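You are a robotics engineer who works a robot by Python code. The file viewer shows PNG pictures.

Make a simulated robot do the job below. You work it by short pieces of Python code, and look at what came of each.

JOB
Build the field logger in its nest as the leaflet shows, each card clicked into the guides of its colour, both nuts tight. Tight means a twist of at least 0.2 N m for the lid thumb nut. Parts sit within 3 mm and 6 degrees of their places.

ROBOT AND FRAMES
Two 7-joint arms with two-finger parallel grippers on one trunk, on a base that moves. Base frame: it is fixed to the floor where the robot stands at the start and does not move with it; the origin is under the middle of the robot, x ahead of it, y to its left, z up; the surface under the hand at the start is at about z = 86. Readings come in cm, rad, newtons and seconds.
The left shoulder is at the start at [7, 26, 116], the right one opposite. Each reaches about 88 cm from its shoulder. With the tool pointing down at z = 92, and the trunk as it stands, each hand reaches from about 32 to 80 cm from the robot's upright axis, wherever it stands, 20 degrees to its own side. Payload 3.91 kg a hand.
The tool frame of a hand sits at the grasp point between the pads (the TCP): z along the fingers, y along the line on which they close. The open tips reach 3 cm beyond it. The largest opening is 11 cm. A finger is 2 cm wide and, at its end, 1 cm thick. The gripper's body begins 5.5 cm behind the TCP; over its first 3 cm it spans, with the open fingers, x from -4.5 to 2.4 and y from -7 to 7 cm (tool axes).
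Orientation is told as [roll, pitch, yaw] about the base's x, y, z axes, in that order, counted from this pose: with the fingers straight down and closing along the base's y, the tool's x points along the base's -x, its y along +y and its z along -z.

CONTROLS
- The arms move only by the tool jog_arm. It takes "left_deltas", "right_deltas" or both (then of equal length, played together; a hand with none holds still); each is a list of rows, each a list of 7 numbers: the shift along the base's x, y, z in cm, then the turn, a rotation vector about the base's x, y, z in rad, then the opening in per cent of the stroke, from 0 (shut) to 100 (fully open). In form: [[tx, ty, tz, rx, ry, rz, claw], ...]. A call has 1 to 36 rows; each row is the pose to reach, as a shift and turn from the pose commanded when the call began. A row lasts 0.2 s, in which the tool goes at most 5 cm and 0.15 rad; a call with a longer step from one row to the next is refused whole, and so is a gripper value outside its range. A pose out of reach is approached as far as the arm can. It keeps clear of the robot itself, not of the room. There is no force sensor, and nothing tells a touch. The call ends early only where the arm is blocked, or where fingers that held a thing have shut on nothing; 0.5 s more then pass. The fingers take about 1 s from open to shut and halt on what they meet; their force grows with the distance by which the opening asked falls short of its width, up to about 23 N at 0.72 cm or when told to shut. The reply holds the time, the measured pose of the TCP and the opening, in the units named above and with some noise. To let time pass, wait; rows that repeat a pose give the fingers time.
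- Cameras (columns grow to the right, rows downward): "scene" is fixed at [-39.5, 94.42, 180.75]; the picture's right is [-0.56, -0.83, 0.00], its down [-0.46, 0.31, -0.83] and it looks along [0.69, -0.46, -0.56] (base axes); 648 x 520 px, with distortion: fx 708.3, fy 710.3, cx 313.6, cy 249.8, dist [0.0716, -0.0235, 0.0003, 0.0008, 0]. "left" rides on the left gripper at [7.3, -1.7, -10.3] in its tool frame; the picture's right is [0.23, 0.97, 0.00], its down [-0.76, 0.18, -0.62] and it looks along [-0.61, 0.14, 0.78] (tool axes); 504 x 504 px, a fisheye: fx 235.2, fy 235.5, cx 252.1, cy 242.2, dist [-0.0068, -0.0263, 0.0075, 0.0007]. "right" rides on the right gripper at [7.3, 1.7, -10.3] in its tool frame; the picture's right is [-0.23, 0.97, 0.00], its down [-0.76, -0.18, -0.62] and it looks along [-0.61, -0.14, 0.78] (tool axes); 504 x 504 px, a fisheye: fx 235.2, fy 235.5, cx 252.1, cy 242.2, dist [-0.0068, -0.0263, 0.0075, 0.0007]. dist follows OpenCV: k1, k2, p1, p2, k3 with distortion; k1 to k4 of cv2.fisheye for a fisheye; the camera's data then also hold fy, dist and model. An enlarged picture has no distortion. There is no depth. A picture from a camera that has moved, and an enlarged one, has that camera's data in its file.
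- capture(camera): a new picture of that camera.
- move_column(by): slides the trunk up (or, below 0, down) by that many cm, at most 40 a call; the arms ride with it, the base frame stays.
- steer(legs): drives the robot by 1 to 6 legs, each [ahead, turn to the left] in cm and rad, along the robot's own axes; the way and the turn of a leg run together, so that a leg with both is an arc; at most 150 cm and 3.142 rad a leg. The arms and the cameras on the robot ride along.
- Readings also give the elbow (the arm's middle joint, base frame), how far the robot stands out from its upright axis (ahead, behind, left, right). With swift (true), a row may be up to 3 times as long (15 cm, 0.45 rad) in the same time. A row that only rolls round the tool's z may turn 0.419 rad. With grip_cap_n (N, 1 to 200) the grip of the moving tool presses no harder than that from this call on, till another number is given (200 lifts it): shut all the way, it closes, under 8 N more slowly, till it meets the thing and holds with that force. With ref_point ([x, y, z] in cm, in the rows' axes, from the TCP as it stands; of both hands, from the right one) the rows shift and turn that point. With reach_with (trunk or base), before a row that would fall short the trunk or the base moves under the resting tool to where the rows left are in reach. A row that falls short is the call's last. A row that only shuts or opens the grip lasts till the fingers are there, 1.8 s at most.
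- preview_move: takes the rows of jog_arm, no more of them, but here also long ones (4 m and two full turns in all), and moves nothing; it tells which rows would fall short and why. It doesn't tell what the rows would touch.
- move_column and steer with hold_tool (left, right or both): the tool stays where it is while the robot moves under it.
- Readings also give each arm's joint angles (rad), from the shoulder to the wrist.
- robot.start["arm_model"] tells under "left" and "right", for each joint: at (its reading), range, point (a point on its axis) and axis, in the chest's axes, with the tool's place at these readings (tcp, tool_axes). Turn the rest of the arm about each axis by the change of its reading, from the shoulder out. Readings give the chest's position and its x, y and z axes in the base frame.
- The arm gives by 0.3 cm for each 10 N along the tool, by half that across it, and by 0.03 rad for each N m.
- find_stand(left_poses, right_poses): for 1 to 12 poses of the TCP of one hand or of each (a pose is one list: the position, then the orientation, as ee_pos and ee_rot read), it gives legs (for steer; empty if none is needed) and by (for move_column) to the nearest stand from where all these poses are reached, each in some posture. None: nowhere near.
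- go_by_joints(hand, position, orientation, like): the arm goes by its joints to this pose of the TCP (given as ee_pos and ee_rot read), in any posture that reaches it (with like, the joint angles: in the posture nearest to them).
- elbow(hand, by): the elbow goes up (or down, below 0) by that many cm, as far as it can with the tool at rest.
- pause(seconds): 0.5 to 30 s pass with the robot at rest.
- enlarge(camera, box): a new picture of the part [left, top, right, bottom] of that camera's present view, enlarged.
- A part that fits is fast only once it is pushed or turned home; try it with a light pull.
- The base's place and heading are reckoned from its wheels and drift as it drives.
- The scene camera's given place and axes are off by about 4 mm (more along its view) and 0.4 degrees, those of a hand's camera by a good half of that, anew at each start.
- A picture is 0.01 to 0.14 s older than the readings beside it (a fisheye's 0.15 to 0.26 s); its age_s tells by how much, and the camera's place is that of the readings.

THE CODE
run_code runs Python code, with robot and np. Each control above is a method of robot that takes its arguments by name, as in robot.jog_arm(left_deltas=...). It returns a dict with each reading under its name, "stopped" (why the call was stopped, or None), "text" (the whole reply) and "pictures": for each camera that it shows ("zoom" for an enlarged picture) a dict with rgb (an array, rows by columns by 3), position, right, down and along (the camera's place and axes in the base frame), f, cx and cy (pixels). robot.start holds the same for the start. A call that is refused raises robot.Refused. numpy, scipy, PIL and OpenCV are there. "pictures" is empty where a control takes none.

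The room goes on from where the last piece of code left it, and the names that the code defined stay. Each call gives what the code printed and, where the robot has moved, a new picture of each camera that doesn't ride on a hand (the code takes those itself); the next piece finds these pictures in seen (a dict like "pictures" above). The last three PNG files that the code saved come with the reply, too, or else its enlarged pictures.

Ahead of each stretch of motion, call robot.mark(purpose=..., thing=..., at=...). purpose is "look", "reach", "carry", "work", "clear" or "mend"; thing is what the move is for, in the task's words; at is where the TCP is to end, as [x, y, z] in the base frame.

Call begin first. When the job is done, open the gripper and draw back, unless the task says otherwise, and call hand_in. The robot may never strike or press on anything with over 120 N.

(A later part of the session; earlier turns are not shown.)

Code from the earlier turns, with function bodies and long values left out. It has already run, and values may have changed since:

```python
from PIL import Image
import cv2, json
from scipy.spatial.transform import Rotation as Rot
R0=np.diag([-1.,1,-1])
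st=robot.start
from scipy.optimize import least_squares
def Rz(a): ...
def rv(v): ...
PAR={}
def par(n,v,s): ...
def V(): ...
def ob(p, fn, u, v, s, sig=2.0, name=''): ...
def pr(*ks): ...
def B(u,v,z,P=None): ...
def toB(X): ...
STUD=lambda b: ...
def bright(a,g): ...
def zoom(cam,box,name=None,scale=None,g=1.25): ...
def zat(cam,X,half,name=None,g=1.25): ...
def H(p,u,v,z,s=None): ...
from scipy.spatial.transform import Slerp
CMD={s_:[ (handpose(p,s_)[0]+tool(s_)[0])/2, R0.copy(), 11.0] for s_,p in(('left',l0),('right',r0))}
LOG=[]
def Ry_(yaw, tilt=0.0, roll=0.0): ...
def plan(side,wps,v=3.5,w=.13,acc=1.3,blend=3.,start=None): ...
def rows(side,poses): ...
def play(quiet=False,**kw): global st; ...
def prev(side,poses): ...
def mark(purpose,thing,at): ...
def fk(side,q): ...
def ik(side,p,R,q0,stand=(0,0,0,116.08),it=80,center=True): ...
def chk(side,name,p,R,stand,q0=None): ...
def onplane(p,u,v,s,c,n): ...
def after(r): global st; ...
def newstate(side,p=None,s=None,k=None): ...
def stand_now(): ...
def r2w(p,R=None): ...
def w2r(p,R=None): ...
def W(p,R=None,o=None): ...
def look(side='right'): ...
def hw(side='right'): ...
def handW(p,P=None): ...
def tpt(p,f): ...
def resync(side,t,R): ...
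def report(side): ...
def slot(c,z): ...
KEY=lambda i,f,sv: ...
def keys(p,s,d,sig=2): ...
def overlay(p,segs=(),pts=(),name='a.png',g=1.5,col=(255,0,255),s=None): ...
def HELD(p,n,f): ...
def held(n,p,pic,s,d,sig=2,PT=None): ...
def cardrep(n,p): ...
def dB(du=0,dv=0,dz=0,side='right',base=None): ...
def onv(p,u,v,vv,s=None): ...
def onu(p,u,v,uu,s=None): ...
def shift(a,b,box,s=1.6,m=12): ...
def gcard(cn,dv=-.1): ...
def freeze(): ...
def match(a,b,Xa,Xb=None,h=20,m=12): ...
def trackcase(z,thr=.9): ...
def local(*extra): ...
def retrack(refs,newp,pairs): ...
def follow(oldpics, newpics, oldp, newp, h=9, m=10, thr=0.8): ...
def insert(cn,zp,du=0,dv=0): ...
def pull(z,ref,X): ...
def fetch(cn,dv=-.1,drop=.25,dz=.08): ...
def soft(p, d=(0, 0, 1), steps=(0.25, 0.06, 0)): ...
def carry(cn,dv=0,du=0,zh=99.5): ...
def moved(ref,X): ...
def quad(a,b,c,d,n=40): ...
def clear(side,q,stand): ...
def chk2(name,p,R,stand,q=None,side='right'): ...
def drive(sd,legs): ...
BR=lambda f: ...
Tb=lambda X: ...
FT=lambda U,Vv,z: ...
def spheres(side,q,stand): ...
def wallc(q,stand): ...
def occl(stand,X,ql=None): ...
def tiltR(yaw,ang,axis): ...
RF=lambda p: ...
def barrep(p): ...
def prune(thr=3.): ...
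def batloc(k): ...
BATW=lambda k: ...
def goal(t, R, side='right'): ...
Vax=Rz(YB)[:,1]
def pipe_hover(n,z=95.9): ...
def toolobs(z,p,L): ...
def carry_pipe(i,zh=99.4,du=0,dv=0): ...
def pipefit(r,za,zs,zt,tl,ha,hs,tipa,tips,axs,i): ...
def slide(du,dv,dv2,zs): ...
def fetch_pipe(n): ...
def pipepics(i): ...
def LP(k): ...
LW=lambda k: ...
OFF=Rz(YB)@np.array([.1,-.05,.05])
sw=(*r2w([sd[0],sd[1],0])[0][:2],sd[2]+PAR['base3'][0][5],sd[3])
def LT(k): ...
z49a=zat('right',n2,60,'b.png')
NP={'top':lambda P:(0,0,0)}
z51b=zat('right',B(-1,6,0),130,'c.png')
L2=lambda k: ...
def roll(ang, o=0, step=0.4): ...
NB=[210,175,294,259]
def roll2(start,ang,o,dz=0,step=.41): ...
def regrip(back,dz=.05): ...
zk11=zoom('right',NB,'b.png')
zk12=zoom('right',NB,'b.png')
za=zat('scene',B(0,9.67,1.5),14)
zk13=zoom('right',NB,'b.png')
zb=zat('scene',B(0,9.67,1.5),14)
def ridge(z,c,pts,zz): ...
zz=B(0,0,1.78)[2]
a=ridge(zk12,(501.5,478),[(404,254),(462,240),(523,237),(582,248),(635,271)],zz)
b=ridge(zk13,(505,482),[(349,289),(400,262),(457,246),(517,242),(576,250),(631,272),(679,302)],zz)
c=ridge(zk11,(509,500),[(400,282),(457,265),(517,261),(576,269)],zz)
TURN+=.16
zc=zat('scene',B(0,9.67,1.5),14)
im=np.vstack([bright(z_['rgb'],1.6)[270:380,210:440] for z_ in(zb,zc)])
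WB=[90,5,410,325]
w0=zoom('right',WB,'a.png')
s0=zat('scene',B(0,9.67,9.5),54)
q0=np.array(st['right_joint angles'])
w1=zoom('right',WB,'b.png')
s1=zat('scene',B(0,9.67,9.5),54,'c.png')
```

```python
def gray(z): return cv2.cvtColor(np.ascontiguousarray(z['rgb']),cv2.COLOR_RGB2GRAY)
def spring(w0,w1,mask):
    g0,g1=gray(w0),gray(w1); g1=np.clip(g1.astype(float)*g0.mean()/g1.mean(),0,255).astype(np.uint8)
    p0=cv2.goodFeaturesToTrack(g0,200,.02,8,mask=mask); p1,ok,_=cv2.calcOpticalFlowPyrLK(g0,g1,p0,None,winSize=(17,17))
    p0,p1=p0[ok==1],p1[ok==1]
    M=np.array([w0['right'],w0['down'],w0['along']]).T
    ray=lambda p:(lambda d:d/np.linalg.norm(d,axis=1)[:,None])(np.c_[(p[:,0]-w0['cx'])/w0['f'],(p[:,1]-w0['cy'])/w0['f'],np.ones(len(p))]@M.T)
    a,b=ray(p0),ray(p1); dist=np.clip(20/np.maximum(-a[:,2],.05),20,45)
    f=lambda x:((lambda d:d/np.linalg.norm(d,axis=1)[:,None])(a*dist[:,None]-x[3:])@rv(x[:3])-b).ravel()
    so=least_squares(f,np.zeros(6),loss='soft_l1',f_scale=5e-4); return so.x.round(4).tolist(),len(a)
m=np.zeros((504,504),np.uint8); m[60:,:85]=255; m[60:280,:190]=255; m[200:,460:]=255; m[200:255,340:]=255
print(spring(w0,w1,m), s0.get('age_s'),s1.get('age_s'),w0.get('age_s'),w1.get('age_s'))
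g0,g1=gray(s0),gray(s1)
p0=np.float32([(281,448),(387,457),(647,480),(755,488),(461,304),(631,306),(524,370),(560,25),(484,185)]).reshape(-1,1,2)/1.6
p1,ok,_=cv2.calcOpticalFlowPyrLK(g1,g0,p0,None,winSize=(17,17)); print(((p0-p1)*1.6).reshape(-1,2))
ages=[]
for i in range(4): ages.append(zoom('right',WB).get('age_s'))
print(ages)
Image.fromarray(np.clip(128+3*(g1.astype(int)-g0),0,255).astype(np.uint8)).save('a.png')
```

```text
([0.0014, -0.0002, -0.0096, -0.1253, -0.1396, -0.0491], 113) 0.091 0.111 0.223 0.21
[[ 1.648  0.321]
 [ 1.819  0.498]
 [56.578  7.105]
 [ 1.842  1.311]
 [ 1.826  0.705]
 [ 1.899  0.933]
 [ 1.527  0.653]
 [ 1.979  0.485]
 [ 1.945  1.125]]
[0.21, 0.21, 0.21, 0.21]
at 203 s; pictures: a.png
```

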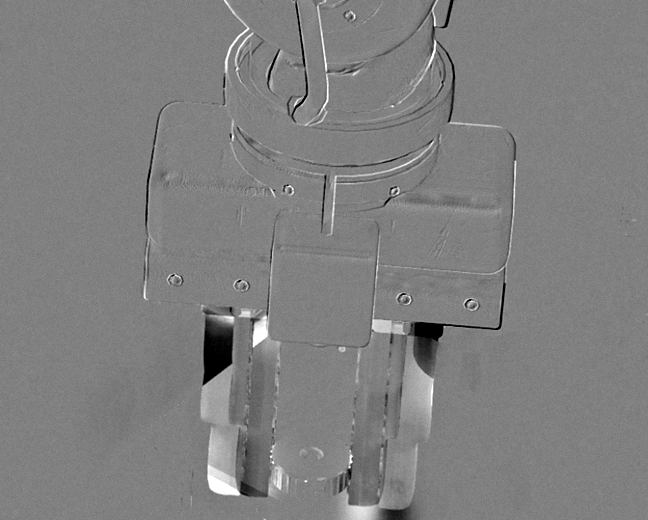

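```python
def fkW(s_):
    t,R,pts,axs=fk('right',np.array(s_['right_joint angles'])); A=np.array(s_['chest axes']).T
    return A@t+np.array(s_['chest position']),A@R
for i,(cmd,s_) in enumerate(LOG):
    if not cmd: continue
    t,R=fkW(s_); Re=Rot.from_euler('xyz',s_['right_ee_rot']).as_matrix()@R0; te=np.array(s_['right_ee_pos'])
    print(i,s_['clock'],'ee-cmd',np.round(te-cmd['right'][0],2),'ee-fk',np.round(te-t,2),'rot ee-cmd',np.round(Rot.from_matrix(Re@cmd['right'][1].T).as_rotvec()*1e3).astype(int),'ee-fk',np.round(Rot.from_matrix(Re@R.T).as_rotvec()*1e3).astype(int),s_['right_opening'],cmd['right'][2])
```

```text
2 9.3 ee-cmd [-0.16 -0.08 -0.05] ee-fk [-0.04 -0.09 -0.02] rot ee-cmd [-2  2 -1] ee-fk [-2 -1  0] 4.35 4.4
3 11.2 ee-cmd [-0.01  0.12  0.06] ee-fk [ 0.13  0.02 -0.04] rot ee-cmd [ 3 -2  0] ee-fk [ 0 -2  0] 2.51 0
4 14.6 ee-cmd [ 0.14 -0.08  0.25] ee-fk [0.2  0.06 0.06] rot ee-cmd [3 0 0] ee-fk [-1  1  0] 2.51 0
5 16.0 ee-cmd [ 0.04 -0.07  0.13] ee-fk [-0.12 -0.04  0.02] rot ee-cmd [ 1 -1  0] ee-fk [-1  0  2] 2.51 0
6 17.8 ee-cmd [0.11 0.01 0.62] ee-fk [0.2  0.14 0.1 ] rot ee-cmd [-1 -3  0] ee-fk [-1  2  0] 2.51 0
7 18.8 ee-cmd [ 0.13  0.03 -0.11] ee-fk [0.17 0.05 0.1 ] rot ee-cmd [-3 -2  0] ee-fk [-1  1  1] 2.51 0
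8 19.2 ee-cmd [ 0.03 -0.04 -0.19] ee-fk [ 0.07 -0.02  0.04] rot ee-cmd [-4 -1 -1] ee-fk [ 0  0 -1] 2.51 0
9 19.9 ee-cmd [-0.04 -0.02  0.46] ee-fk [-0.15  0.01  0.05] rot ee-cmd [-3 -6 -2] ee-fk [-3 -2 -2] 2.51 0
10 23.6 ee-cmd [-0.04  0.2  -0.02] ee-fk [ 0.07  0.1  -0.02] rot ee-cmd [3 1 0] ee-fk [2 1 0] 2.52 0
11 26.5 ee-cmd [ 0.07  0.14 -0.15] ee-fk [0.05 0.02 0.04] rot ee-cmd [-2 -4  0] ee-fk [-1  1 -1] 2.5 0
12 27.1 ee-cmd [ 0.04  0.11 -0.03] ee-fk [-0.02 -0.05 -0.04] rot ee-cmd [-1 -3  0] ee-fk [0 1 0] 2.5 0
13 29.7 ee-cmd [-0.04  0.05  0.77] ee-fk [ 0.01 -0.06  0.09] rot ee-cmd [-4 -4  2] ee-fk [-2 -1  1] 2.5 0
14 30.6 ee-cmd [-0.01  0.06 -0.22] ee-fk [ 0.05 -0.1   0.04] rot ee-cmd [-5 -3  0] ee-fk [-1  0 -1] 2.5 0
15 35.2 ee-cmd [0.03 0.18 0.16] ee-fk [-0.07  0.06  0.03] rot ee-cmd [-5 -3  3] ee-fk [0 0 1] 2.5 0
16 39.0 ee-cmd [-0.02  0.02 -0.04] ee-fk [ 0.13 -0.13 -0.08] rot ee-cmd [ 2 -4  2] ee-fk [-1  1  0] 2.5 0
17 41.5 ee-cmd [-0.2   0.1   0.72] ee-fk [-0.06  0.05 -0.02] rot ee-cmd [ 3 -9  2] ee-fk [ 0  0 -1] 2.5 0
18 42.1 ee-cmd [-0.15  0.13 -0.37] ee-fk [-0.12  0.2  -0.04] rot ee-cmd [-3  0  2] ee-fk [0 1 0] 2.5 0
19 42.5 ee-cmd [-0.07  0.09 -0.32] ee-fk [-0.13  0.18 -0.05] rot ee-cmd [-3  0  2] ee-fk [-1  2  2] 2.5 0
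20 46.8 ee-cmd [-0.02  0.08 -0.04] ee-fk [-0.22 -0.21 -0.04] rot ee-cmd [-4  0  0] ee-fk [-2  1  0] 2.5 0
21 50.0 ee-cmd [ 0.17  0.14 -0.1 ] ee-fk [-0.06 -0.18 -0.18] rot ee-cmd [-2  0  0] ee-fk [-3  2  0] 2.5 0
22 51.5 ee-cmd [ 0.19 -0.03  0.07] ee-fk [-0.06 -0.26 -0.01] rot ee-cmd [-2  0  0] ee-fk [-2  2  1] 2.5 0
23 53.6 ee-cmd [0.08 0.13 0.65] ee-fk [-0.01 -0.02 -0.07] rot ee-cmd [-1  0  2] ee-fk [-1  0  1] 2.5 0
24 54.5 ee-cmd [ 0.06 -0.05 -0.08] ee-fk [-0.01 -0.05  0.14] rot ee-cmd [-4  0  2] ee-fk [-1  0  1] 2.5 0
25 57.5 ee-cmd [0.05 0.1  0.08] ee-fk [ 0.06  0.04 -0.01] rot ee-cmd [ 8  2 -1] ee-fk [1 2 0] 3.61 3.6
28 68.4 ee-cmd [ 0.09 -0.04  0.02] ee-fk [-0.06  0.04 -0.02] rot ee-cmd [ 4  0 -4] ee-fk [ 0  2 -1] 3.61 3.6
29 70.5 ee-cmd [-0.13  0.09 -0.04] ee-fk [0.02 0.13 0.03] rot ee-cmd [-1  2 -1] ee-fk [-2  0 -2] 1.12 0
30 74.6 ee-cmd [-0.36 -0.28 -0.01] ee-fk [-0.12  0.04  0.16] rot ee-cmd [-2  0  9] ee-fk [-1  0  1] 1.12 0
32 81.2 ee-cmd [0.15 0.07 0.12] ee-fk [-0.03  0.08  0.04] rot ee-cmd [ 2 -2  5] ee-fk [ 1  0 -1] 1.12 0
33 82.9 ee-cmd [ 0.15 -0.1  -0.03] ee-fk [-0.06 -0.04 -0.06] rot ee-cmd [ 2 -2  5] ee-fk [1 0 1] 1.12 0
34 84.0 ee-cmd [ 0.05 -0.06  0.55] ee-fk [-0.01  0.01 -0.18] rot ee-cmd [ 2 -7  4] ee-fk [0 1 1] 1.12 0
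35 88.7 ee-cmd [ 0.2  -0.29  0.03] ee-fk [ 0.01 -0.1   0.17] rot ee-cmd [3 4 2] ee-fk [-1  1  0] 4.23 4.2
36 90.7 ee-cmd [ 0.12 -0.06  0.01] ee-fk [-0.02  0.02  0.15] rot ee-cmd [2 3 4] ee-fk [ 0  0 -2] 2.52 0
37 95.5 ee-cmd [ 0.06 -0.18  0.07] ee-fk [-0.06  0.04  0.2 ] rot ee-cmd [1 0 2] ee-fk [-1  1  2] 2.52 0
38 97.8 ee-cmd [ 0.13 -0.19  0.44] ee-fk [-0.09 -0.02 -0.06] rot ee-cmd [ 0 -2  3] ee-fk [-1 -1  0] 2.52 0
39 98.3 ee-cmd [ 0.13 -0.19  0.74] ee-fk [-0.07  0.   -0.03] rot ee-cmd [ 0 -2  3] ee-fk [0 0 3] 2.52 0
40 102.4 ee-cmd [-0.07 -0.05 -0.13] ee-fk [-0.16  0.02 -0.22] rot ee-cmd [ 0 -2  3] ee-fk [-1  0  2] 2.64 2.6
41 104.4 ee-cmd [ 0.26  0.04 -0.01] ee-fk [ 0.09  0.12 -0.1 ] rot ee-cmd [4 2 5] ee-fk [ 0  0 -2] 0.49 0
42 108.2 ee-cmd [ 0.11 -0.09 -0.08] ee-fk [ 0.03 -0.   -0.1 ] rot ee-cmd [4 2 5] ee-fk [-1  0  1] 0.49 0
43 110.6 ee-cmd [0.19 0.03 0.03] ee-fk [ 0.09  0.06 -0.11] rot ee-cmd [4 2 5] ee-fk [1 0 0] 0.49 0
44 111.5 ee-cmd [ 0.06 -0.02  0.55] ee-fk [0.01 0.04 0.07] rot ee-cmd [ 5 -2  4] ee-fk [ 0  1 -1] 0.5 0
45 116.9 ee-cmd [ 0.15 -0.1   0.05] ee-fk [ 0.17 -0.09 -0.01] rot ee-cmd [ 0 -2  5] ee-fk [-1 -2 -1] 0.49 0
46 120.9 ee-cmd [ 0.13 -0.06 -0.13] ee-fk [0.06 0.09 0.1 ] rot ee-cmd [0 0 5] ee-fk [-1 -1  1] 0.49 0
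47 123.6 ee-cmd [ 0.1  -0.21  0.66] ee-fk [-0.06 -0.07  0.12] rot ee-cmd [ 1 -5  3] ee-fk [ 1 -1 -1] 0.49 0
48 128.6 ee-cmd [ 0.21 -0.05  0.02] ee-fk [0.01 0.07 0.16] rot ee-cmd [8 2 5] ee-fk [ 3 -1  2] 0.49 0
49 132.8 ee-cmd [ 0.29 -0.06 -0.01] ee-fk [ 0.13 -0.1  -0.02] rot ee-cmd [-5  0  5] ee-fk [-2  1 -1] 0.49 0
50 135.4 ee-cmd [ 0.11 -0.06  0.34] ee-fk [-0.02  0.12 -0.16] rot ee-cmd [-2 -8  4] ee-fk [-2  2  0] 0.5 0
51 139.4 ee-cmd [ 0.25 -0.06 -0.05] ee-fk [ 0.1   0.09 -0.08] rot ee-cmd [ 0 -1  3] ee-fk [ 0 -1  0] 6.21 6.2
52 141.5 ee-cmd [ 0.26 -0.02 -0.01] ee-fk [-0.    0.04  0.08] rot ee-cmd [ 1 -1  1] ee-fk [ 0  0 -1] 4.15 0
53 145.3 ee-cmd [ 0.15 -0.06 -0.21] ee-fk [-0.03  0.02 -0.12] rot ee-cmd [ 1 -1  1] ee-fk [ 1  0 -2] 4.15 0
54 146.3 ee-cmd [ 0.17 -0.18  0.11] ee-fk [ 0.09 -0.09  0.12] rot ee-cmd [ 1 -1  1] ee-fk [ 1 -1 -2] 4.15 0
55 147.5 ee-cmd [ 0.03 -0.13  0.14] ee-fk [ 0.01 -0.06 -0.19] rot ee-cmd [ 1 -1  1] ee-fk [ 1 -1 -1] 4.15 0
56 148.3 ee-cmd [0.12 0.01 0.1 ] ee-fk [ 0.03  0.01 -0.09] rot ee-cmd [0 0 4] ee-fk [1 0 1] 5.62 5.6
57 151.8 ee-cmd [ 0.21 -0.07 -0.08] ee-fk [-0.07 -0.03 -0.22] rot ee-cmd [4 3 1] ee-fk [1 3 0] 5.06 5.0
59 154.8 ee-cmd [ 0.09 -0.01  0.09] ee-fk [-0.05  0.05  0.03] rot ee-cmd [0 0 0] ee-fk [2 2 1] 2.47 0
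60 159.2 ee-cmd [ 0.22 -0.09  0.17] ee-fk [ 0.05 -0.18  0.04] rot ee-cmd [ 6  0 -4] ee-fk [-1 -2  1] 2.47 0
61 160.6 ee-cmd [ 0.03 -0.01  0.03] ee-fk [-0.22  0.03 -0.08] rot ee-cmd [-2 -9  4] ee-fk [-1 -1 -1] 2.47 0
62 161.5 ee-cmd [ 0.1  -0.1   0.35] ee-fk [ 0.01 -0.11  0.13] rot ee-cmd [-4  2  4] ee-fk [-1  0 -1] 2.47 0
63 163.4 ee-cmd [0.22 0.04 0.27] ee-fk [-0.01  0.18  0.13] rot ee-cmd [ 4 -1 -1] ee-fk [3 1 0] 2.46 0
64 165.9 ee-cmd [ 0.11 -0.06  0.07] ee-fk [-0.08  0.12 -0.04] rot ee-cmd [-7 -1 -3] ee-fk [-3 -1 -1] 2.46 0
65 170.5 ee-cmd [ 0.14 -0.02  0.03] ee-fk [ 0.13  0.11 -0.06] rot ee-cmd [-7  2  2] ee-fk [-3  0 -2] 2.49 0
66 174.5 ee-cmd [ 0.11 -0.12  0.22] ee-fk [-0.07 -0.    0.11] rot ee-cmd [-5  1  3] ee-fk [-1  0  2] 2.49 0
67 179.1 ee-cmd [ 0.13 -0.1   0.34] ee-fk [ 0.01 -0.03  0.08] rot ee-cmd [-6  1  4] ee-fk [-1  0  0] 2.48 0
68 182.7 ee-cmd [ 0.17 -0.03  0.31] ee-fk [0.04 0.1  0.06] rot ee-cmd [-5 -1  4] ee-fk [-2 -1  2] 2.45 0
69 187.3 ee-cmd [ 0.09 -0.12  0.14] ee-fk [-0.   -0.02 -0.01] rot ee-cmd [-2  4  8] ee-fk [0 2 0] 2.45 0
70 189.9 ee-cmd [ 0.31 -0.14 -0.  ] ee-fk [ 0.11  0.03 -0.12] rot ee-cmd [ 1 -2  2] ee-fk [1 0 3] 2.45 0
71 191.3 ee-cmd [ 0.28 -0.14  0.01] ee-fk [ 0.2   0.03 -0.17] rot ee-cmd [-6  3  1] ee-fk [1 0 0] 2.45 0
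72 195.9 ee-cmd [ 0.27 -0.13 -0.02] ee-fk [ 0.21  0.02 -0.17] rot ee-cmd [-2  2 -1] ee-fk [1 1 0] 2.51 0
73 197.5 ee-cmd [ 0.29 -0.11 -0.02] ee-fk [ 0.21 -0.13 -0.03] rot ee-cmd [ 2  2 -2] ee-fk [ 0 -1 -1] 2.49 0
74 199.2 ee-cmd [ 0.08 -0.08  0.15] ee-fk [-0.05  0.12  0.02] rot ee-cmd [5 0 7] ee-fk [ 1  0 -1] 2.43 0
75 200.3 ee-cmd [ 0.2  -0.11  0.08] ee-fk [-0.03  0.07 -0.07] rot ee-cmd [-1 -5  6] ee-fk [ 0 -1  0] 2.5 0
76 201.2 ee-cmd [ 0.21 -0.11  0.1 ] ee-fk [ 0.05 -0.11 -0.14] rot ee-cmd [-1 -5  6] ee-fk [ 0  0 -1] 2.48 0
77 202.6 ee-cmd [ 0.21 -0.11  0.07] ee-fk [ 0.1  -0.11 -0.14] rot ee-cmd [ 0 -4  2] ee-fk [ 1 -1 -3] 4.38 4.4
at 203 s; pictures: none, as the robot has not moved
```

```python
n1=PAR['nut1'][0].copy(); print(Tb(n1),Tb(H(z51b,183,858,87.36)),[Tb(H(z51b,u,v,85.97)) for u,v in[(0,768),(300,922),(440,996)]])
q0=np.array(st['right_joint angles']); s_=(*sw[:3],134.3)
print(Ry_(-1.29,.3)[:,2],Ry_(-1.29,-.3)[:,2],Vax)
def clear_list(q): return np.round([Tb(p)[1]-r+46.2 for p,r in spheres('right',q,s_)],1)
for y in(-1.29,-1.45,-1.6):
  for tl_ in(-.2,-.3,-.4):
    R1=Ry_(y,tl_); tc=n1-[0,0,.5]-R1[:,2]*2.2
    q=q0.copy(); sl=Slerp([0,1],Rot.from_matrix([Ry_(-3.87),R1])); mn=99
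    for f in np.linspace(0,1,25):
        X=B(0,9.67,7)*(1-f)+tc*f; q,e_,m_,el=ik('right',X,sl(f).as_matrix(),q,s_,it=25,center=False); mn=min(mn,wallc(q,s_))
    cl=clear_list(q)
    print(y,tl_,round(e_,2),np.round(q,2),'elb',Tb(el).round(1),'clear elbow/j5/j6',cl[1:4],'hand',cl[-8:].min())
```

```text
[ 46.453 -41.733  87.372] [ 46.349 -41.547  87.36 ] [array([ 37.442, -45.757,  85.97 ]), array([ 55.379, -45.223,  85.97 ]), array([ 70.216, -45.234,  85.97 ])]
[-0.082  0.284 -0.955] [ 0.082 -0.284 -0.955] [-0.276  0.961  0.   ]
-1.29 -0.2 0.1 [ 1.49  1.79 -2.34  1.54 -0.75 -0.15 -3.  ] elb [ 30.9 -35.4 132.7] clear elbow/j5/j6 [4.3 3.  2.7] hand 1.9
-1.29 -0.3 0.0 [ 1.55  1.79 -2.39  1.59 -0.79 -0.31 -2.96] elb [ 31.1 -35.3 132.2] clear elbow/j5/j6 [4.4 4.7 4.7] hand 3.0
-1.29 -0.4 0.0 [ 1.56  1.76 -2.43  1.64 -0.8  -0.44 -2.88] elb [ 32.3 -35.  132. ] clear elbow/j5/j6 [4.7 6.5 6.7] hand 4.0
-1.45 -0.2 0.0 [ 1.53  1.78 -2.36  1.51 -0.8  -0.14 -2.85] elb [ 31.4 -35.3 132.3] clear elbow/j5/j6 [4.4 3.1 2.6] hand 1.9
-1.45 -0.3 0.0 [ 1.55  1.75 -2.39  1.56 -0.83 -0.27 -2.78] elb [ 32.4 -35.  132.1] clear elbow/j5/j6 [4.7 4.9 4.6] hand 3.0
-1.45 -0.4 0.0 [ 1.56  1.71 -2.44  1.6  -0.86 -0.38 -2.69] elb [ 34.1 -34.5 132. ] clear elbow/j5/j6 [5.2 6.8 6.6] hand 4.0
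-1.6 -0.2 0.0 [ 1.53  1.76 -2.37  1.49 -0.83 -0.11 -2.69] elb [ 32.2 -35.1 132.3] clear elbow/j5/j6 [4.6 3.1 2.5] hand 1.9
-1.6 -0.3 0.0 [ 1.55  1.72 -2.4   1.53 -0.87 -0.22 -2.62] elb [ 33.7 -34.7 132.1] clear elbow/j5/j6 [5.  4.9 4.4] hand 2.9
-1.6 -0.4 0.0 [ 1.55  1.66 -2.45  1.55 -0.91 -0.31 -2.52] elb [ 35.6 -34.  131.9] clear elbow/j5/j6 [5.7 6.9 6.3] hand 3.8
at 203 s; pictures: none, as the robot has not moved
```

```python
R1=Ry_(-1.6,-.3)
def grip1(n): return n-[0,0,.5]-R1[:,2]*2.45
hov=grip1(n1)-R1[:,2]*3.4
c0=CMD['right'][0].copy(); Rc=CMD['right'][1]
e=W(hov-OFF,R1,4.8)
sl=Slerp([0,1],Rot.from_matrix([Rc,e[1]]))
mid=W(B(-1.1,-12,6.9))[0]
p=soft(plan('right',[(c0+[0,0,3.7],Rc,4.4),(mid,sl(.47).as_matrix(),4.8),(e[0]-e[1][:,2]*2,e[1],4.8),e],w=.14,blend=[1.2,5,1.5]),d=-e[1][:,2])
prev('right',p); print(len(p))
q=q0.copy(); out=[]
for x in p:
    t,R=r2w(x[0],x[1]); q,e_,m_,el=ik('right',t,R,q,s_,it=25,center=False); out.append([*toB(t+R[:,2]*2.93),wallc(q,s_),q[6],e_])
print(np.round(out,2))
```

```text
every row is in reach
23
[[ -0.16   9.56   1.29  30.29   1.34   0.  ]
 [ -0.17   9.48   3.45  30.05   1.39   0.  ]
 [ -0.29   7.64   4.09  27.62   1.25   0.  ]
 [ -0.47   4.86   4.07  24.2    1.02   0.  ]
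 [ -0.66   2.06   4.06  21.03   0.79   0.  ]
 [ -0.83  -0.73   4.05  18.16   0.55   0.  ]
 [ -1.    -3.54   4.04  15.61   0.32   0.  ]
 [ -1.17  -6.35   4.03  13.38   0.09   0.  ]
 [ -1.33  -9.4    3.98  11.28  -0.15   0.  ]
 [ -1.48 -12.54   3.75   9.49  -0.4    0.  ]
 [ -1.61 -15.36   3.38   8.25  -0.63   0.  ]
 [ -1.72 -18.24   2.87   7.24  -0.88   0.  ]
 [ -1.82 -21.39   2.26   6.33  -1.13   0.  ]
 [ -1.92 -24.53   1.66   5.64  -1.39   0.  ]
 [ -2.01 -27.68   1.05   5.11  -1.64   0.  ]
 [ -2.09 -30.82   0.45   4.72  -1.9    0.  ]
 [ -2.17 -33.96  -0.16   4.43  -2.16   0.  ]
 [ -2.23 -37.09  -0.77   4.23  -2.42   0.  ]
 [ -2.25 -38.91  -1.14   4.13  -2.61   0.  ]
 [ -2.4  -40.28  -2.5    4.18  -2.67   0.  ]
 [ -2.44 -40.42  -2.99   4.04  -2.67   0.  ]
 [ -2.46 -40.48  -3.17   3.98  -2.67   0.  ]
 [ -2.47 -40.49  -3.23   3.97  -2.67   0.  ]]
at 203 s; pictures: scene
```

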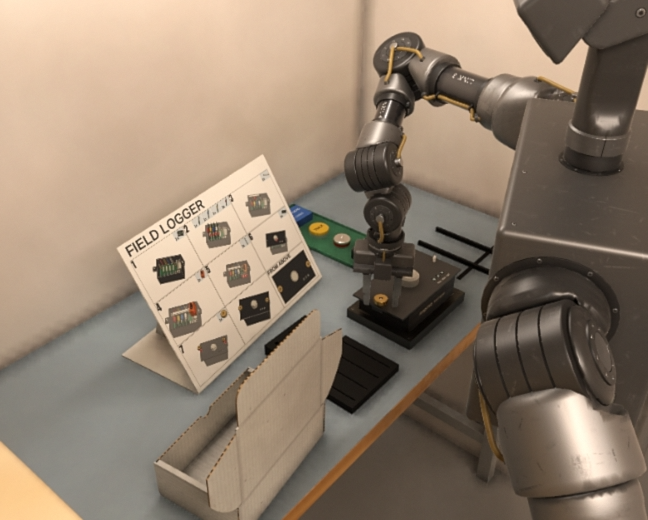

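```python
mark('reach','thumb nut',W(grip1(n1))[0])
play(right=p)
r69=look()
z69a=zat('right',n1,60,'a.png')
z69b=zoom('right',[110,40,390,320],'b.png')
zl2=zat('scene',B(0,0,0),66,'c.png')
print(Tb(r2w(np.array(st['right_elbow']))[0]))
```

```text
right t=207.6 pos [ 57.1  -24.68  92.56] box [ -1.977 -39.724  -0.253] err [0.232 0.011 0.176] rerr [0.0006, 0.0063, 0.0004] open 4.8 q [1.276, 1.766, -2.025, 1.628, -0.986, -0.236, -2.583] elb [41.91, -24.19, 133.93] chest 133.87
[ 32.669 -35.292 133.951]
at 208 s; pictures: scene, a.png, b.png, c.png
```

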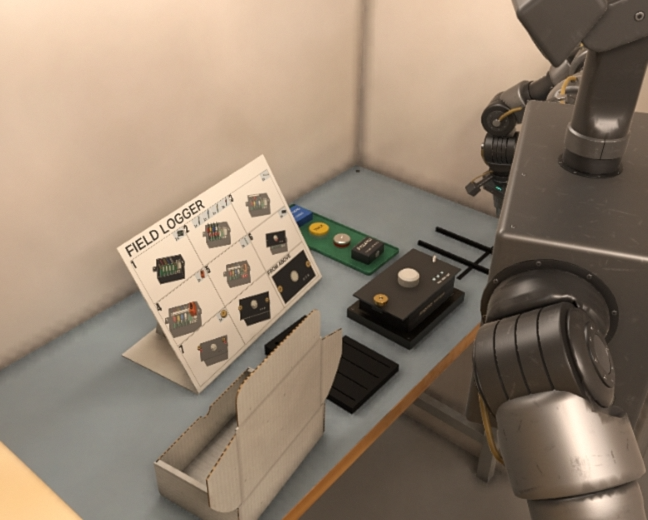

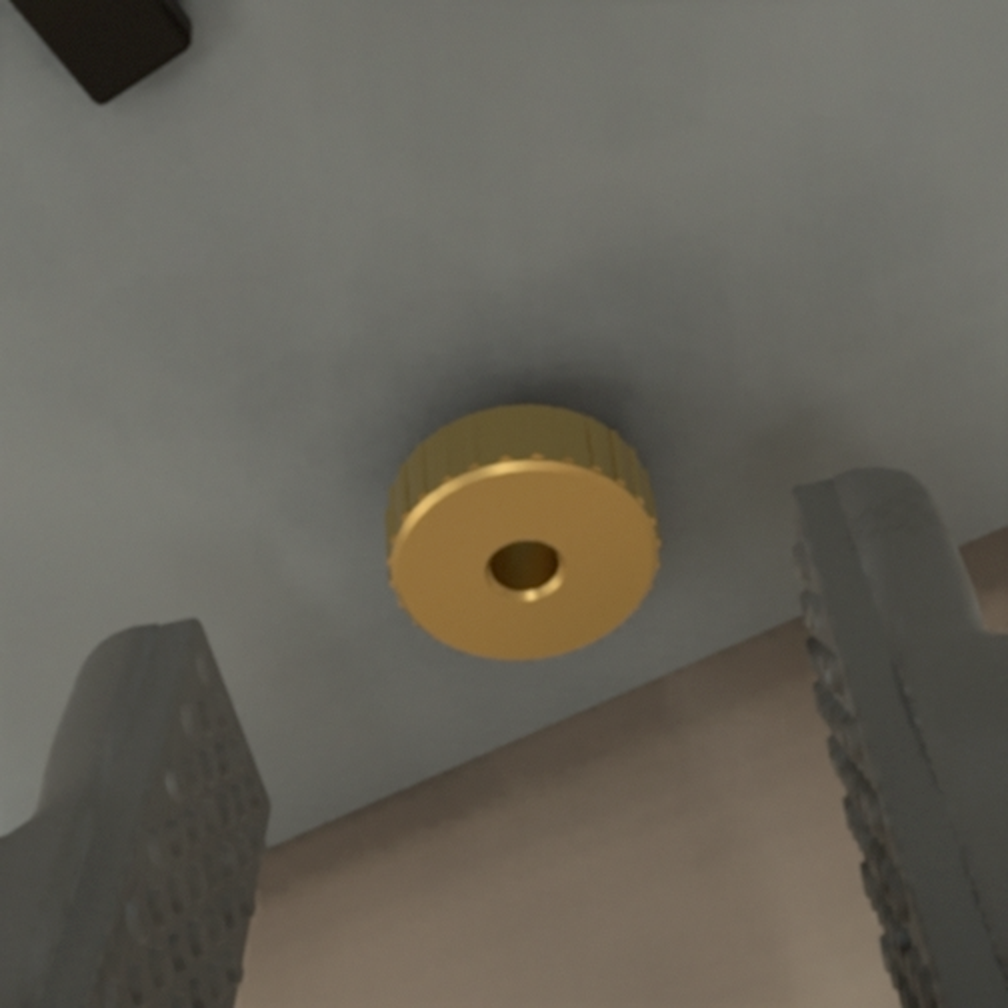

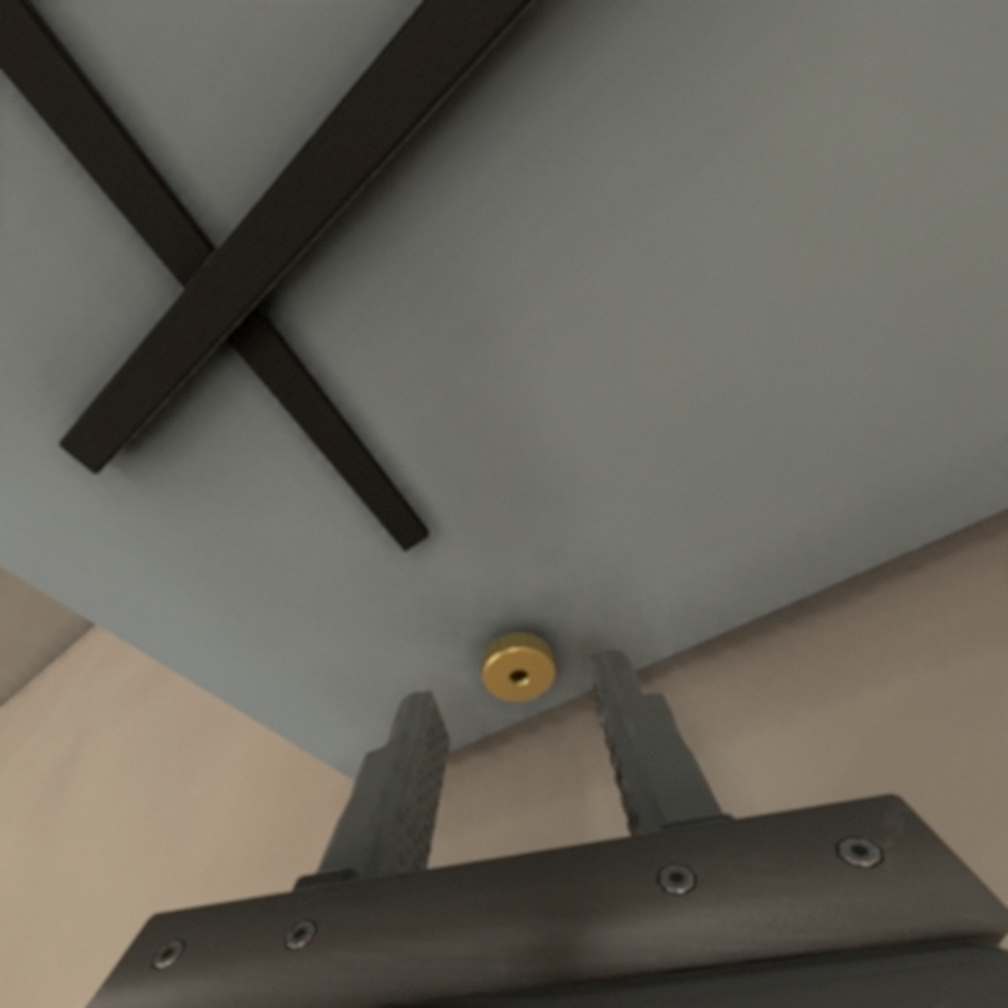

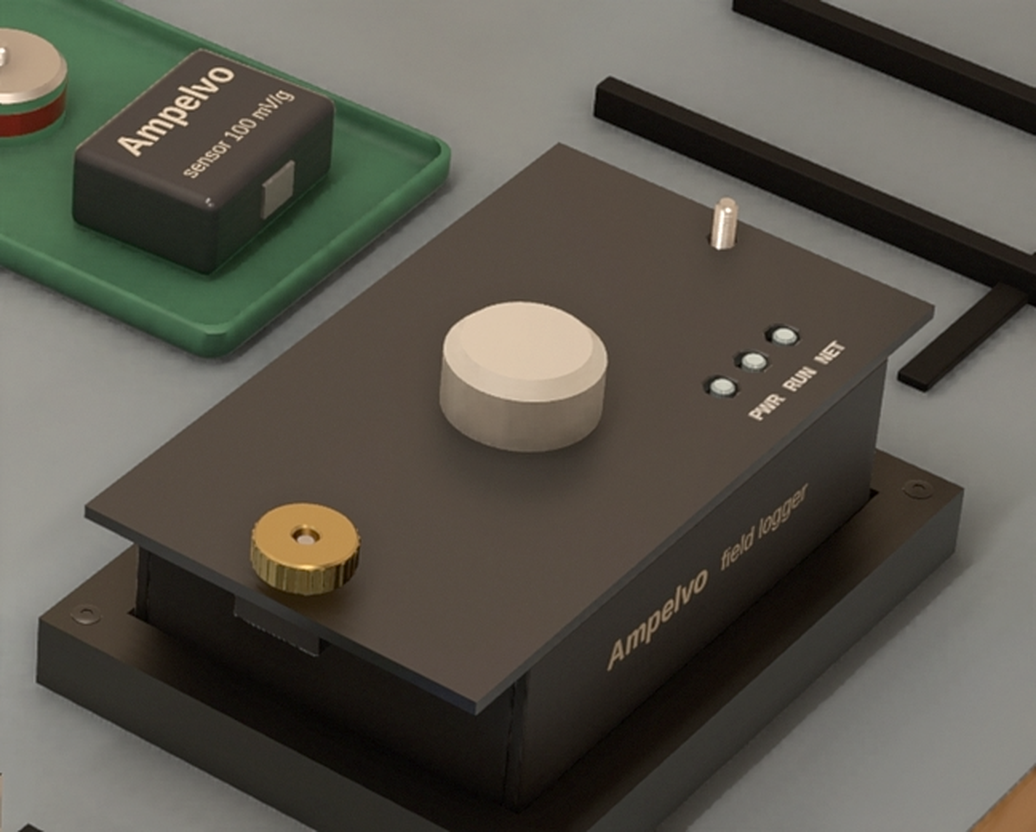

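```python
t,R=handW(r69); nn=H(z69a,525,569,87.36); print(t,nn,nn-n1,Tb(nn))
print('dia',np.linalg.norm(H(z69a,390,569,87.28)-H(z69a,659,556,87.28)),np.linalg.norm(H(z49a,360,548,87.28)-H(z49a,640,548,87.28)))
print('wall',[Tb(H(z69a,u,v,85.97)) for u,v in[(270,846),(800,617),(1000,528)]])
print(R.T@(grip1(nn)-t),Rot.from_matrix(R@R1.T).as_rotvec())
```

```text
[ 56.355 -25.464  92.492] [ 56.261 -27.605  87.36 ] [ 0.087 -0.329 -0.012] [ 46.446 -42.074  87.36 ]
dia 2.628291938733095 2.603056587004697
wall [array([ 40.728, -45.616,  85.97 ]), array([ 48.094, -45.643,  85.97 ]), array([ 50.437, -45.615,  85.97 ])]
[-0.385 -0.018  3.564] [0.001 0.005 0.002]
at 208 s; pictures: none, as the robot has not moved
```

```python
nn=H(z69a,525,569,87.44)
R1=Ry_(-1.43,-.3)
g,Rg=goal(grip1(nn),R1); Rg=w2r(None,rv([0,-.003,0])@R1)[1]
p=plan('right',[(g,Rg,4.8)],v=1.3,w=.07)
prev('right',p); print(g-CMD['right'][0],len(p))
play(right=p+[(g,Rg,0)])
r70=look()
z70a=zoom('right',NB,'a.png'); z70b=zoom('right',[110,40,390,320],'b.png')
```

```text
every row is in reach
[-0.173 -1.349 -3.212] 4
right t=209.6 pos [ 57.07 -25.92  89.38] box [ -2.356 -40.906  -3.432] err [0.375 0.12  0.208] rerr [0.002, 0.0059, 0.0025] open 2.42 q [1.21, 1.73, -2.138, 1.583, -0.757, -0.23, -2.756] elb [42.64, -23.48, 133.96] chest 133.87
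at 210 s; pictures: scene, a.png, b.png
```

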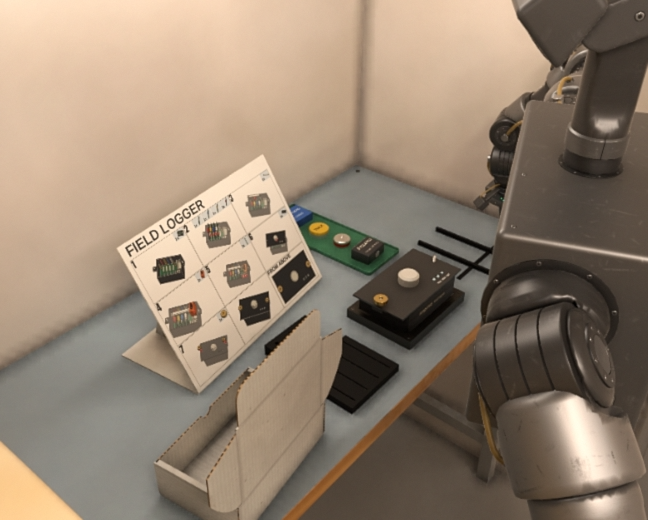

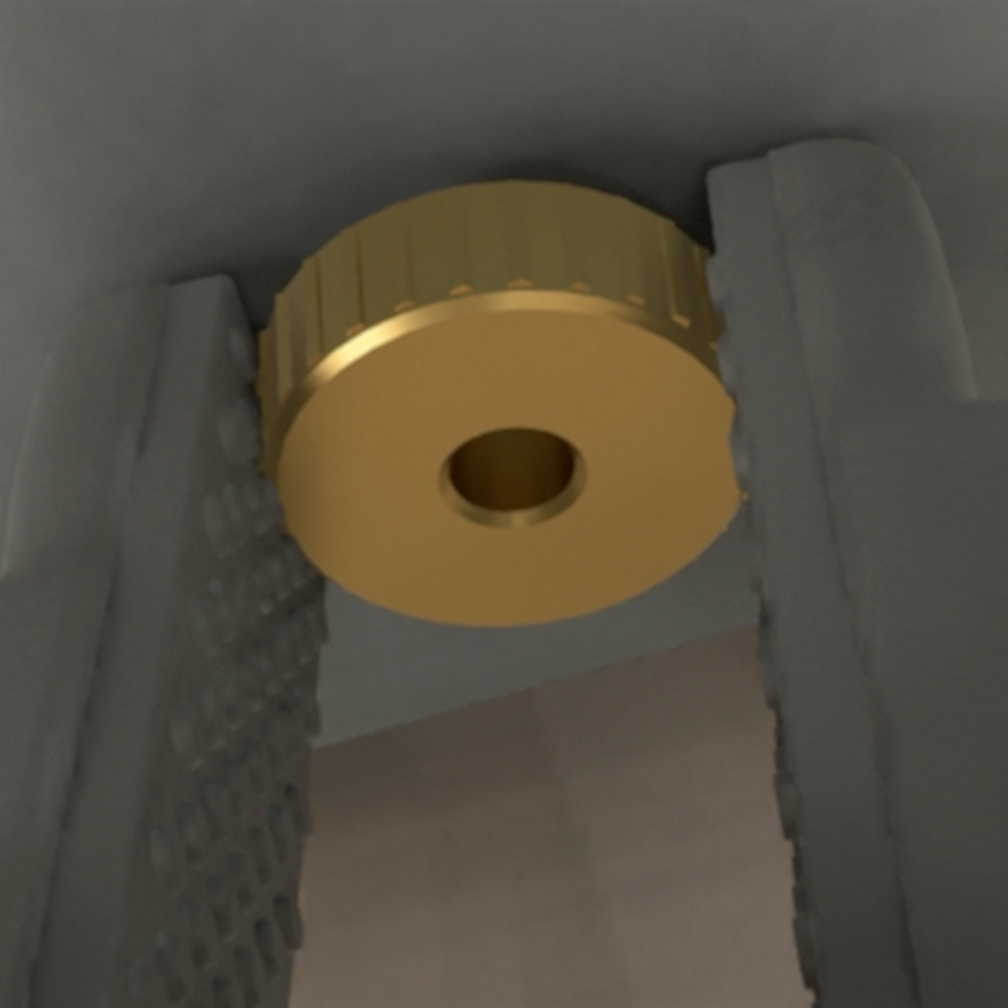

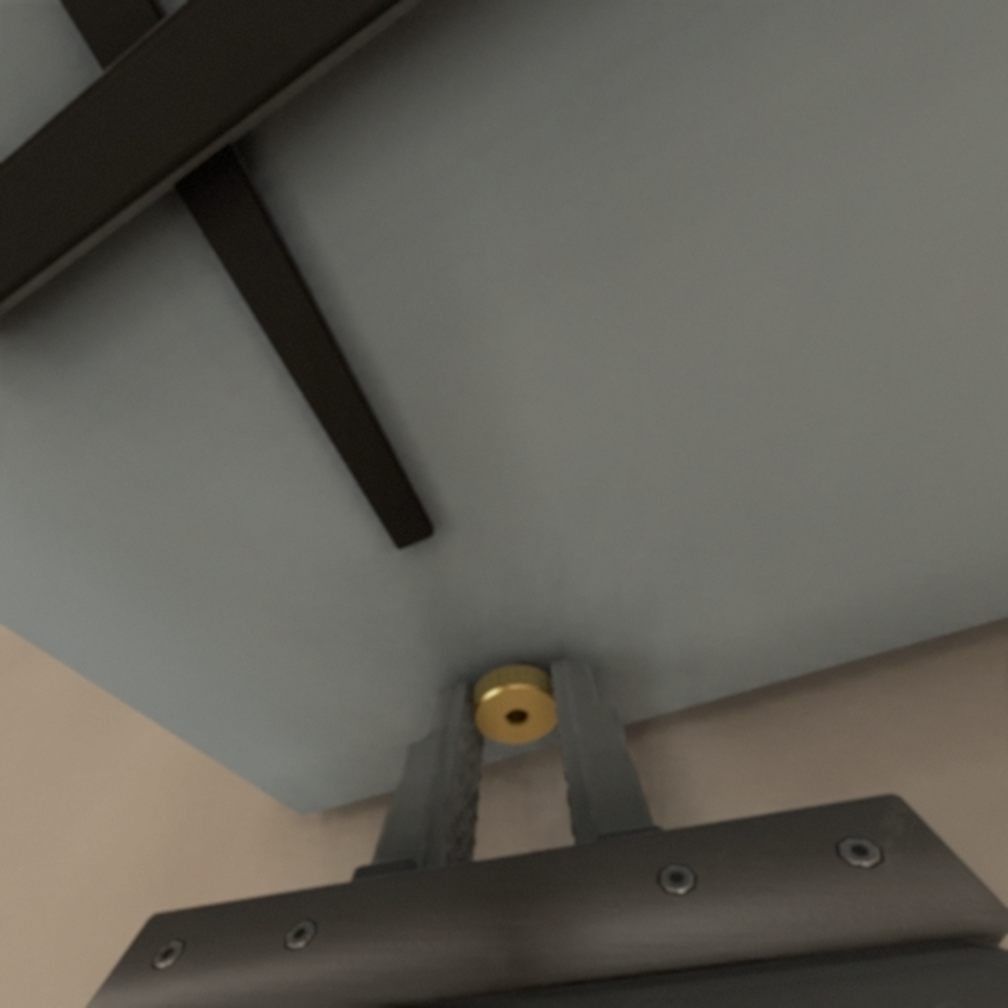

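```python
t,R=handW(r70); h1=R.T@(H(z70a,513,477,87.44)-t); print(h1)
Rgrip=R.copy(); ax1=R.T@[0,0,1.]
par('hn1',[*h1,0,0,0],[.2,.03,.2,1e-3,1e-3,1e-3])
c0=CMD['right'][0].copy(); Rc=CMD['right'][1]
R2=Rz(.14)@Rc; R2w=r2w(c0,R2)[1]
tgt=B(0,-9.67,3.95)-R2w@h1-np.array([.15,0,.1])
e=(w2r(tgt)[0],R2,0)
p=soft(plan('right',[(c0-Rc[:,2]*6,Rc,0),(dB(-.5,-7,.9,base=e[0]),Rz(.11)@Rc,0),e],blend=[3,4]),d=(lambda d:d/np.linalg.norm(d))(dB(-.5,-7,.9,base=e[0])-e[0]))
pv=robot.preview_move(right_deltas=rows('right',p))['text']; print(pv)
print(np.array([toB(r2w(x[0])[0]+r2w(x[0],x[1])[1]@h1)-[0,0,1.4] for x in p]).round(2))
if pv.startswith('every row'):
    mark('carry','thumb nut',e[0]-[0,0,1.75])
    play(right=p)
    r71=look()
    z71s=zat('scene',B(0,-8.5,6.5),54,'a.png')
    z71a=zat('right',B(0,-9.67,2.8),55,'b.png')
    z71b=zat('right',B(-1,-6,0),130,'c.png')
```

```text
[-0.122  0.003  2.093]
every row is in reach
[[ -2.81 -41.39  -6.16]
 [ -2.73 -40.76  -4.11]
 [ -2.53 -38.82  -1.42]
 [ -2.26 -35.61  -0.42]
 [ -1.98 -32.29   0.24]
 [ -1.7  -28.97   0.9 ]
 [ -1.42 -25.65   1.56]
 [ -1.14 -22.33   2.22]
 [ -0.86 -19.01   2.83]
 [ -0.59 -15.63   3.06]
 [ -0.35 -12.37   2.8 ]
 [ -0.2  -10.38   2.55]
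 [ -0.16  -9.88   2.48]
 [ -0.15  -9.69   2.46]
 [ -0.14  -9.63   2.45]]
right t=215.4 pos [50.39  5.43 98.79] box [ 0.094 -8.941  5.96 ] err [0.252 0.024 0.147] rerr [-0.0016, 0.0014, 0.0047] open 2.42 q [-1.134, 2.283, 0.262, 2.405, -0.963, -0.412, -1.496] elb [58.71, 1.6, 142.15] chest 133.86
at 215 s; pictures: scene, a.png, b.png, c.png
```

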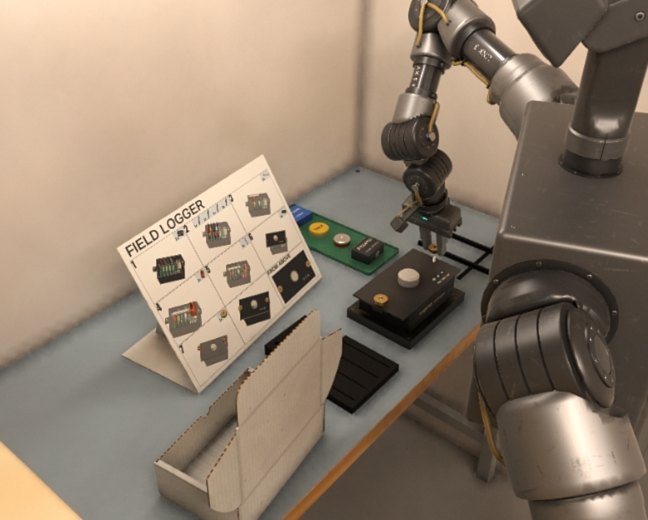

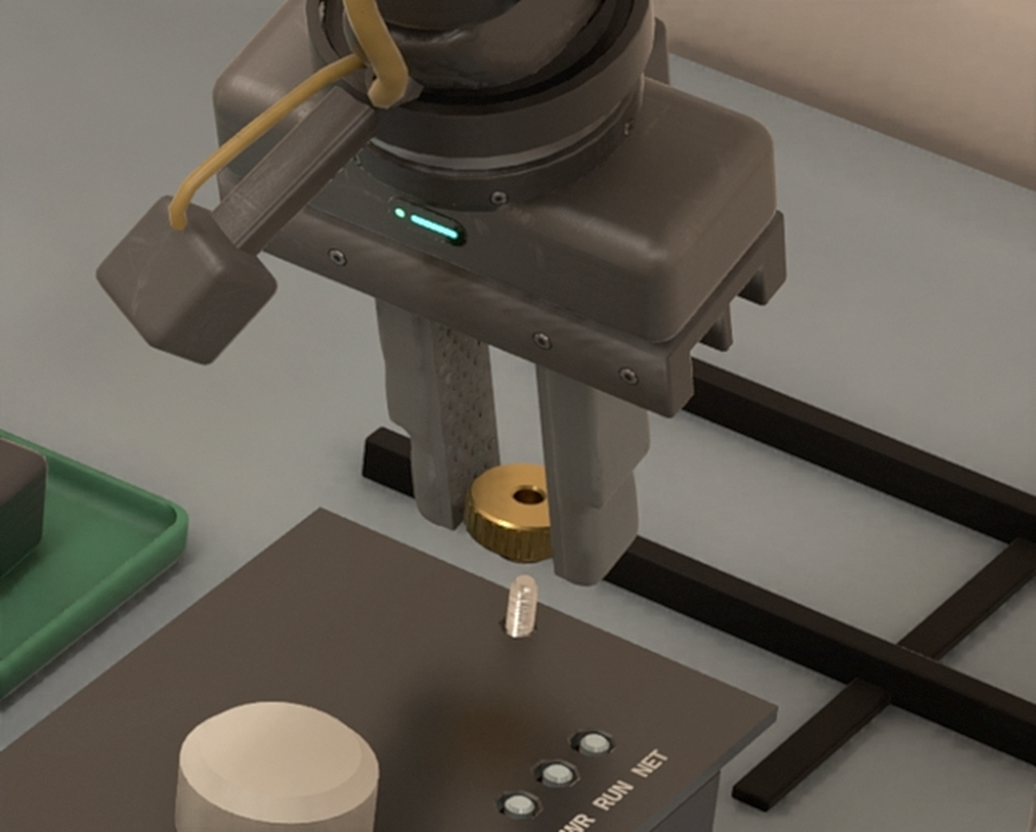

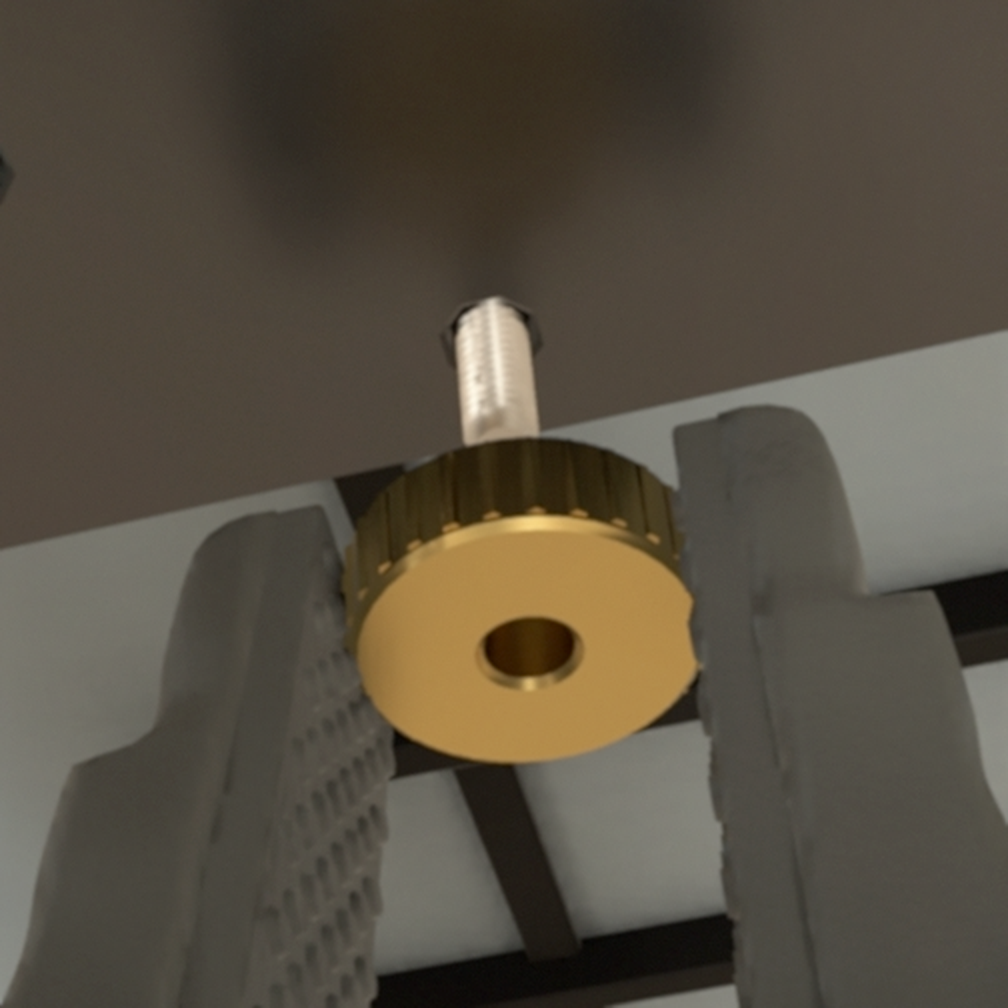

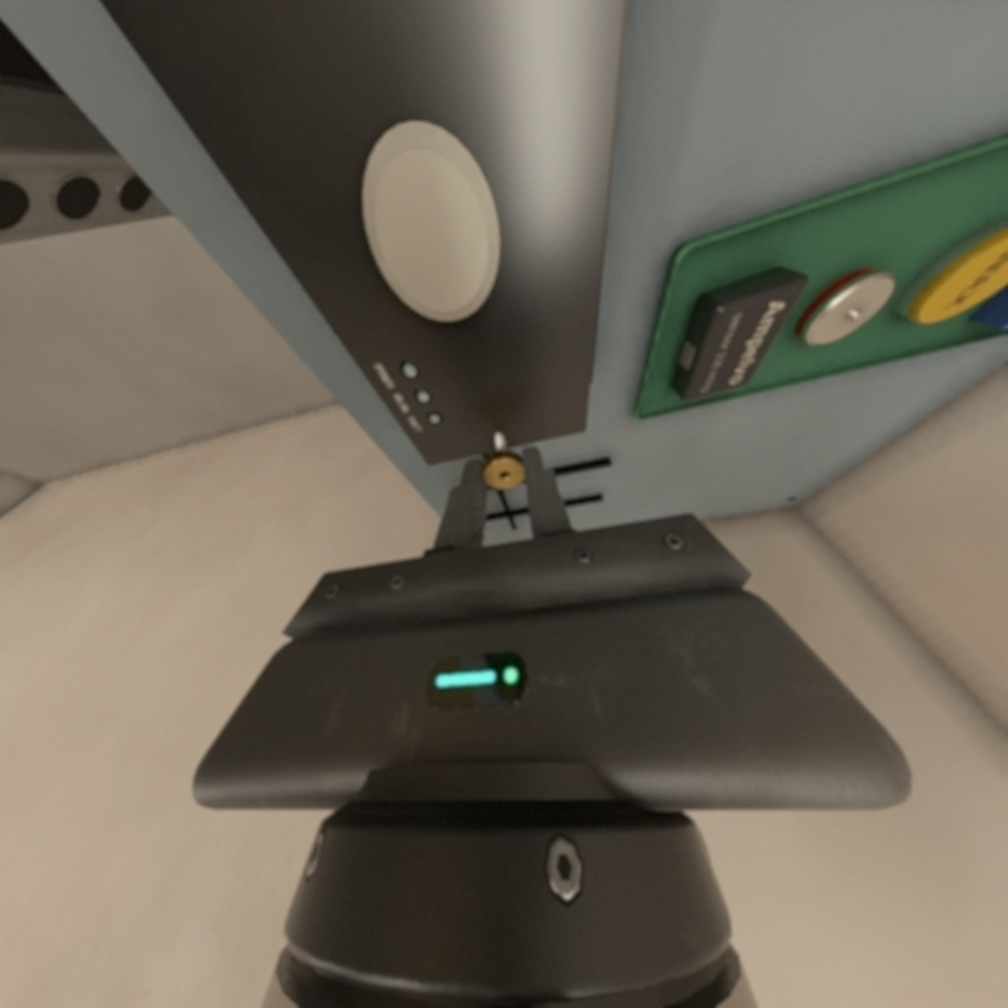

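```python
z71c=zat('right',B(0,-9.67,.4),100,'c.png')
toolobs(z71s,r71,[(628,376),(542,340),(337,257),None,(400,213)])
ob(z71s,STUD(-1),526,580,1.6,1.2,'sR')
for k,uv in dict(NR=(778,707),FR=(320,508)).items(): ob(z71s,L2(k),*uv,1.6,1.5,k)
held('hn1',r71,z71s,1.6,dict(top=(529,494)),PT=NP,sig=1.5)
held('hn1',r71,z71a,2,dict(top=(530,653)),PT=NP)
ob(z71a,lambda P:B(0,-9.67,.4,P),493,328,2,3,'sRb')
ob(z71a,L2('hR'),492,335,2,4,'hR')
for k,uv in dict(NR=(428,465),FR=(586,430),h0=(410,370),h1=(423,397),h2=(435,419)).items(): ob(z71b,L2(k),*uv,2,1.5,k)
local('hn1'); pr('hn1')
t,R=handW(r71); print('hand',toB(t),'axis',R@ax1); print('nut top',toB(HELD(r71,'hn1',NP['top'])(V())))
ntop=HELD(r71,'hn1',NP['top'])(V())
circ=lambda C,r,n=48:[C+r*np.array([np.cos(a),np.sin(a),0]) for a in np.linspace(0,2*np.pi,n)]
overlay(z71a,segs=[[B(s,-9.67,.4),B(s,-9.67,1.6)] for s in(-.31,.31)]+[circ(ntop-[0,0,.1],1.29),circ(B(0,-9.67,.4),.31)],name='a.png')
overlay(z71s,segs=[[B(0,-9.67,.4),B(0,-9.67,3.95)],circ(ntop-[0,0,.1],1.29)],name='b.png');
```

```text
rms 0.7823467275478135
  big scene None FL [ 2.571 -0.46 ]
  big right 81 sRb [0.019 3.626]
case moved [ 0.019  0.061 -0.003] -0.0014
hn1 [-0.1261, 0.0026, 2.0931, 0.0, 0.0, 0.0] +- [0.04, 0.0129, 0.0635, 0.001, 0.001, 0.001]
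hand [ 0.059 -8.811  5.923] axis [-0.004  0.003  1.   ]
nut top [ 0.068 -9.555  3.962]
at 215 s; pictures: c.png, a.png, b.png
```

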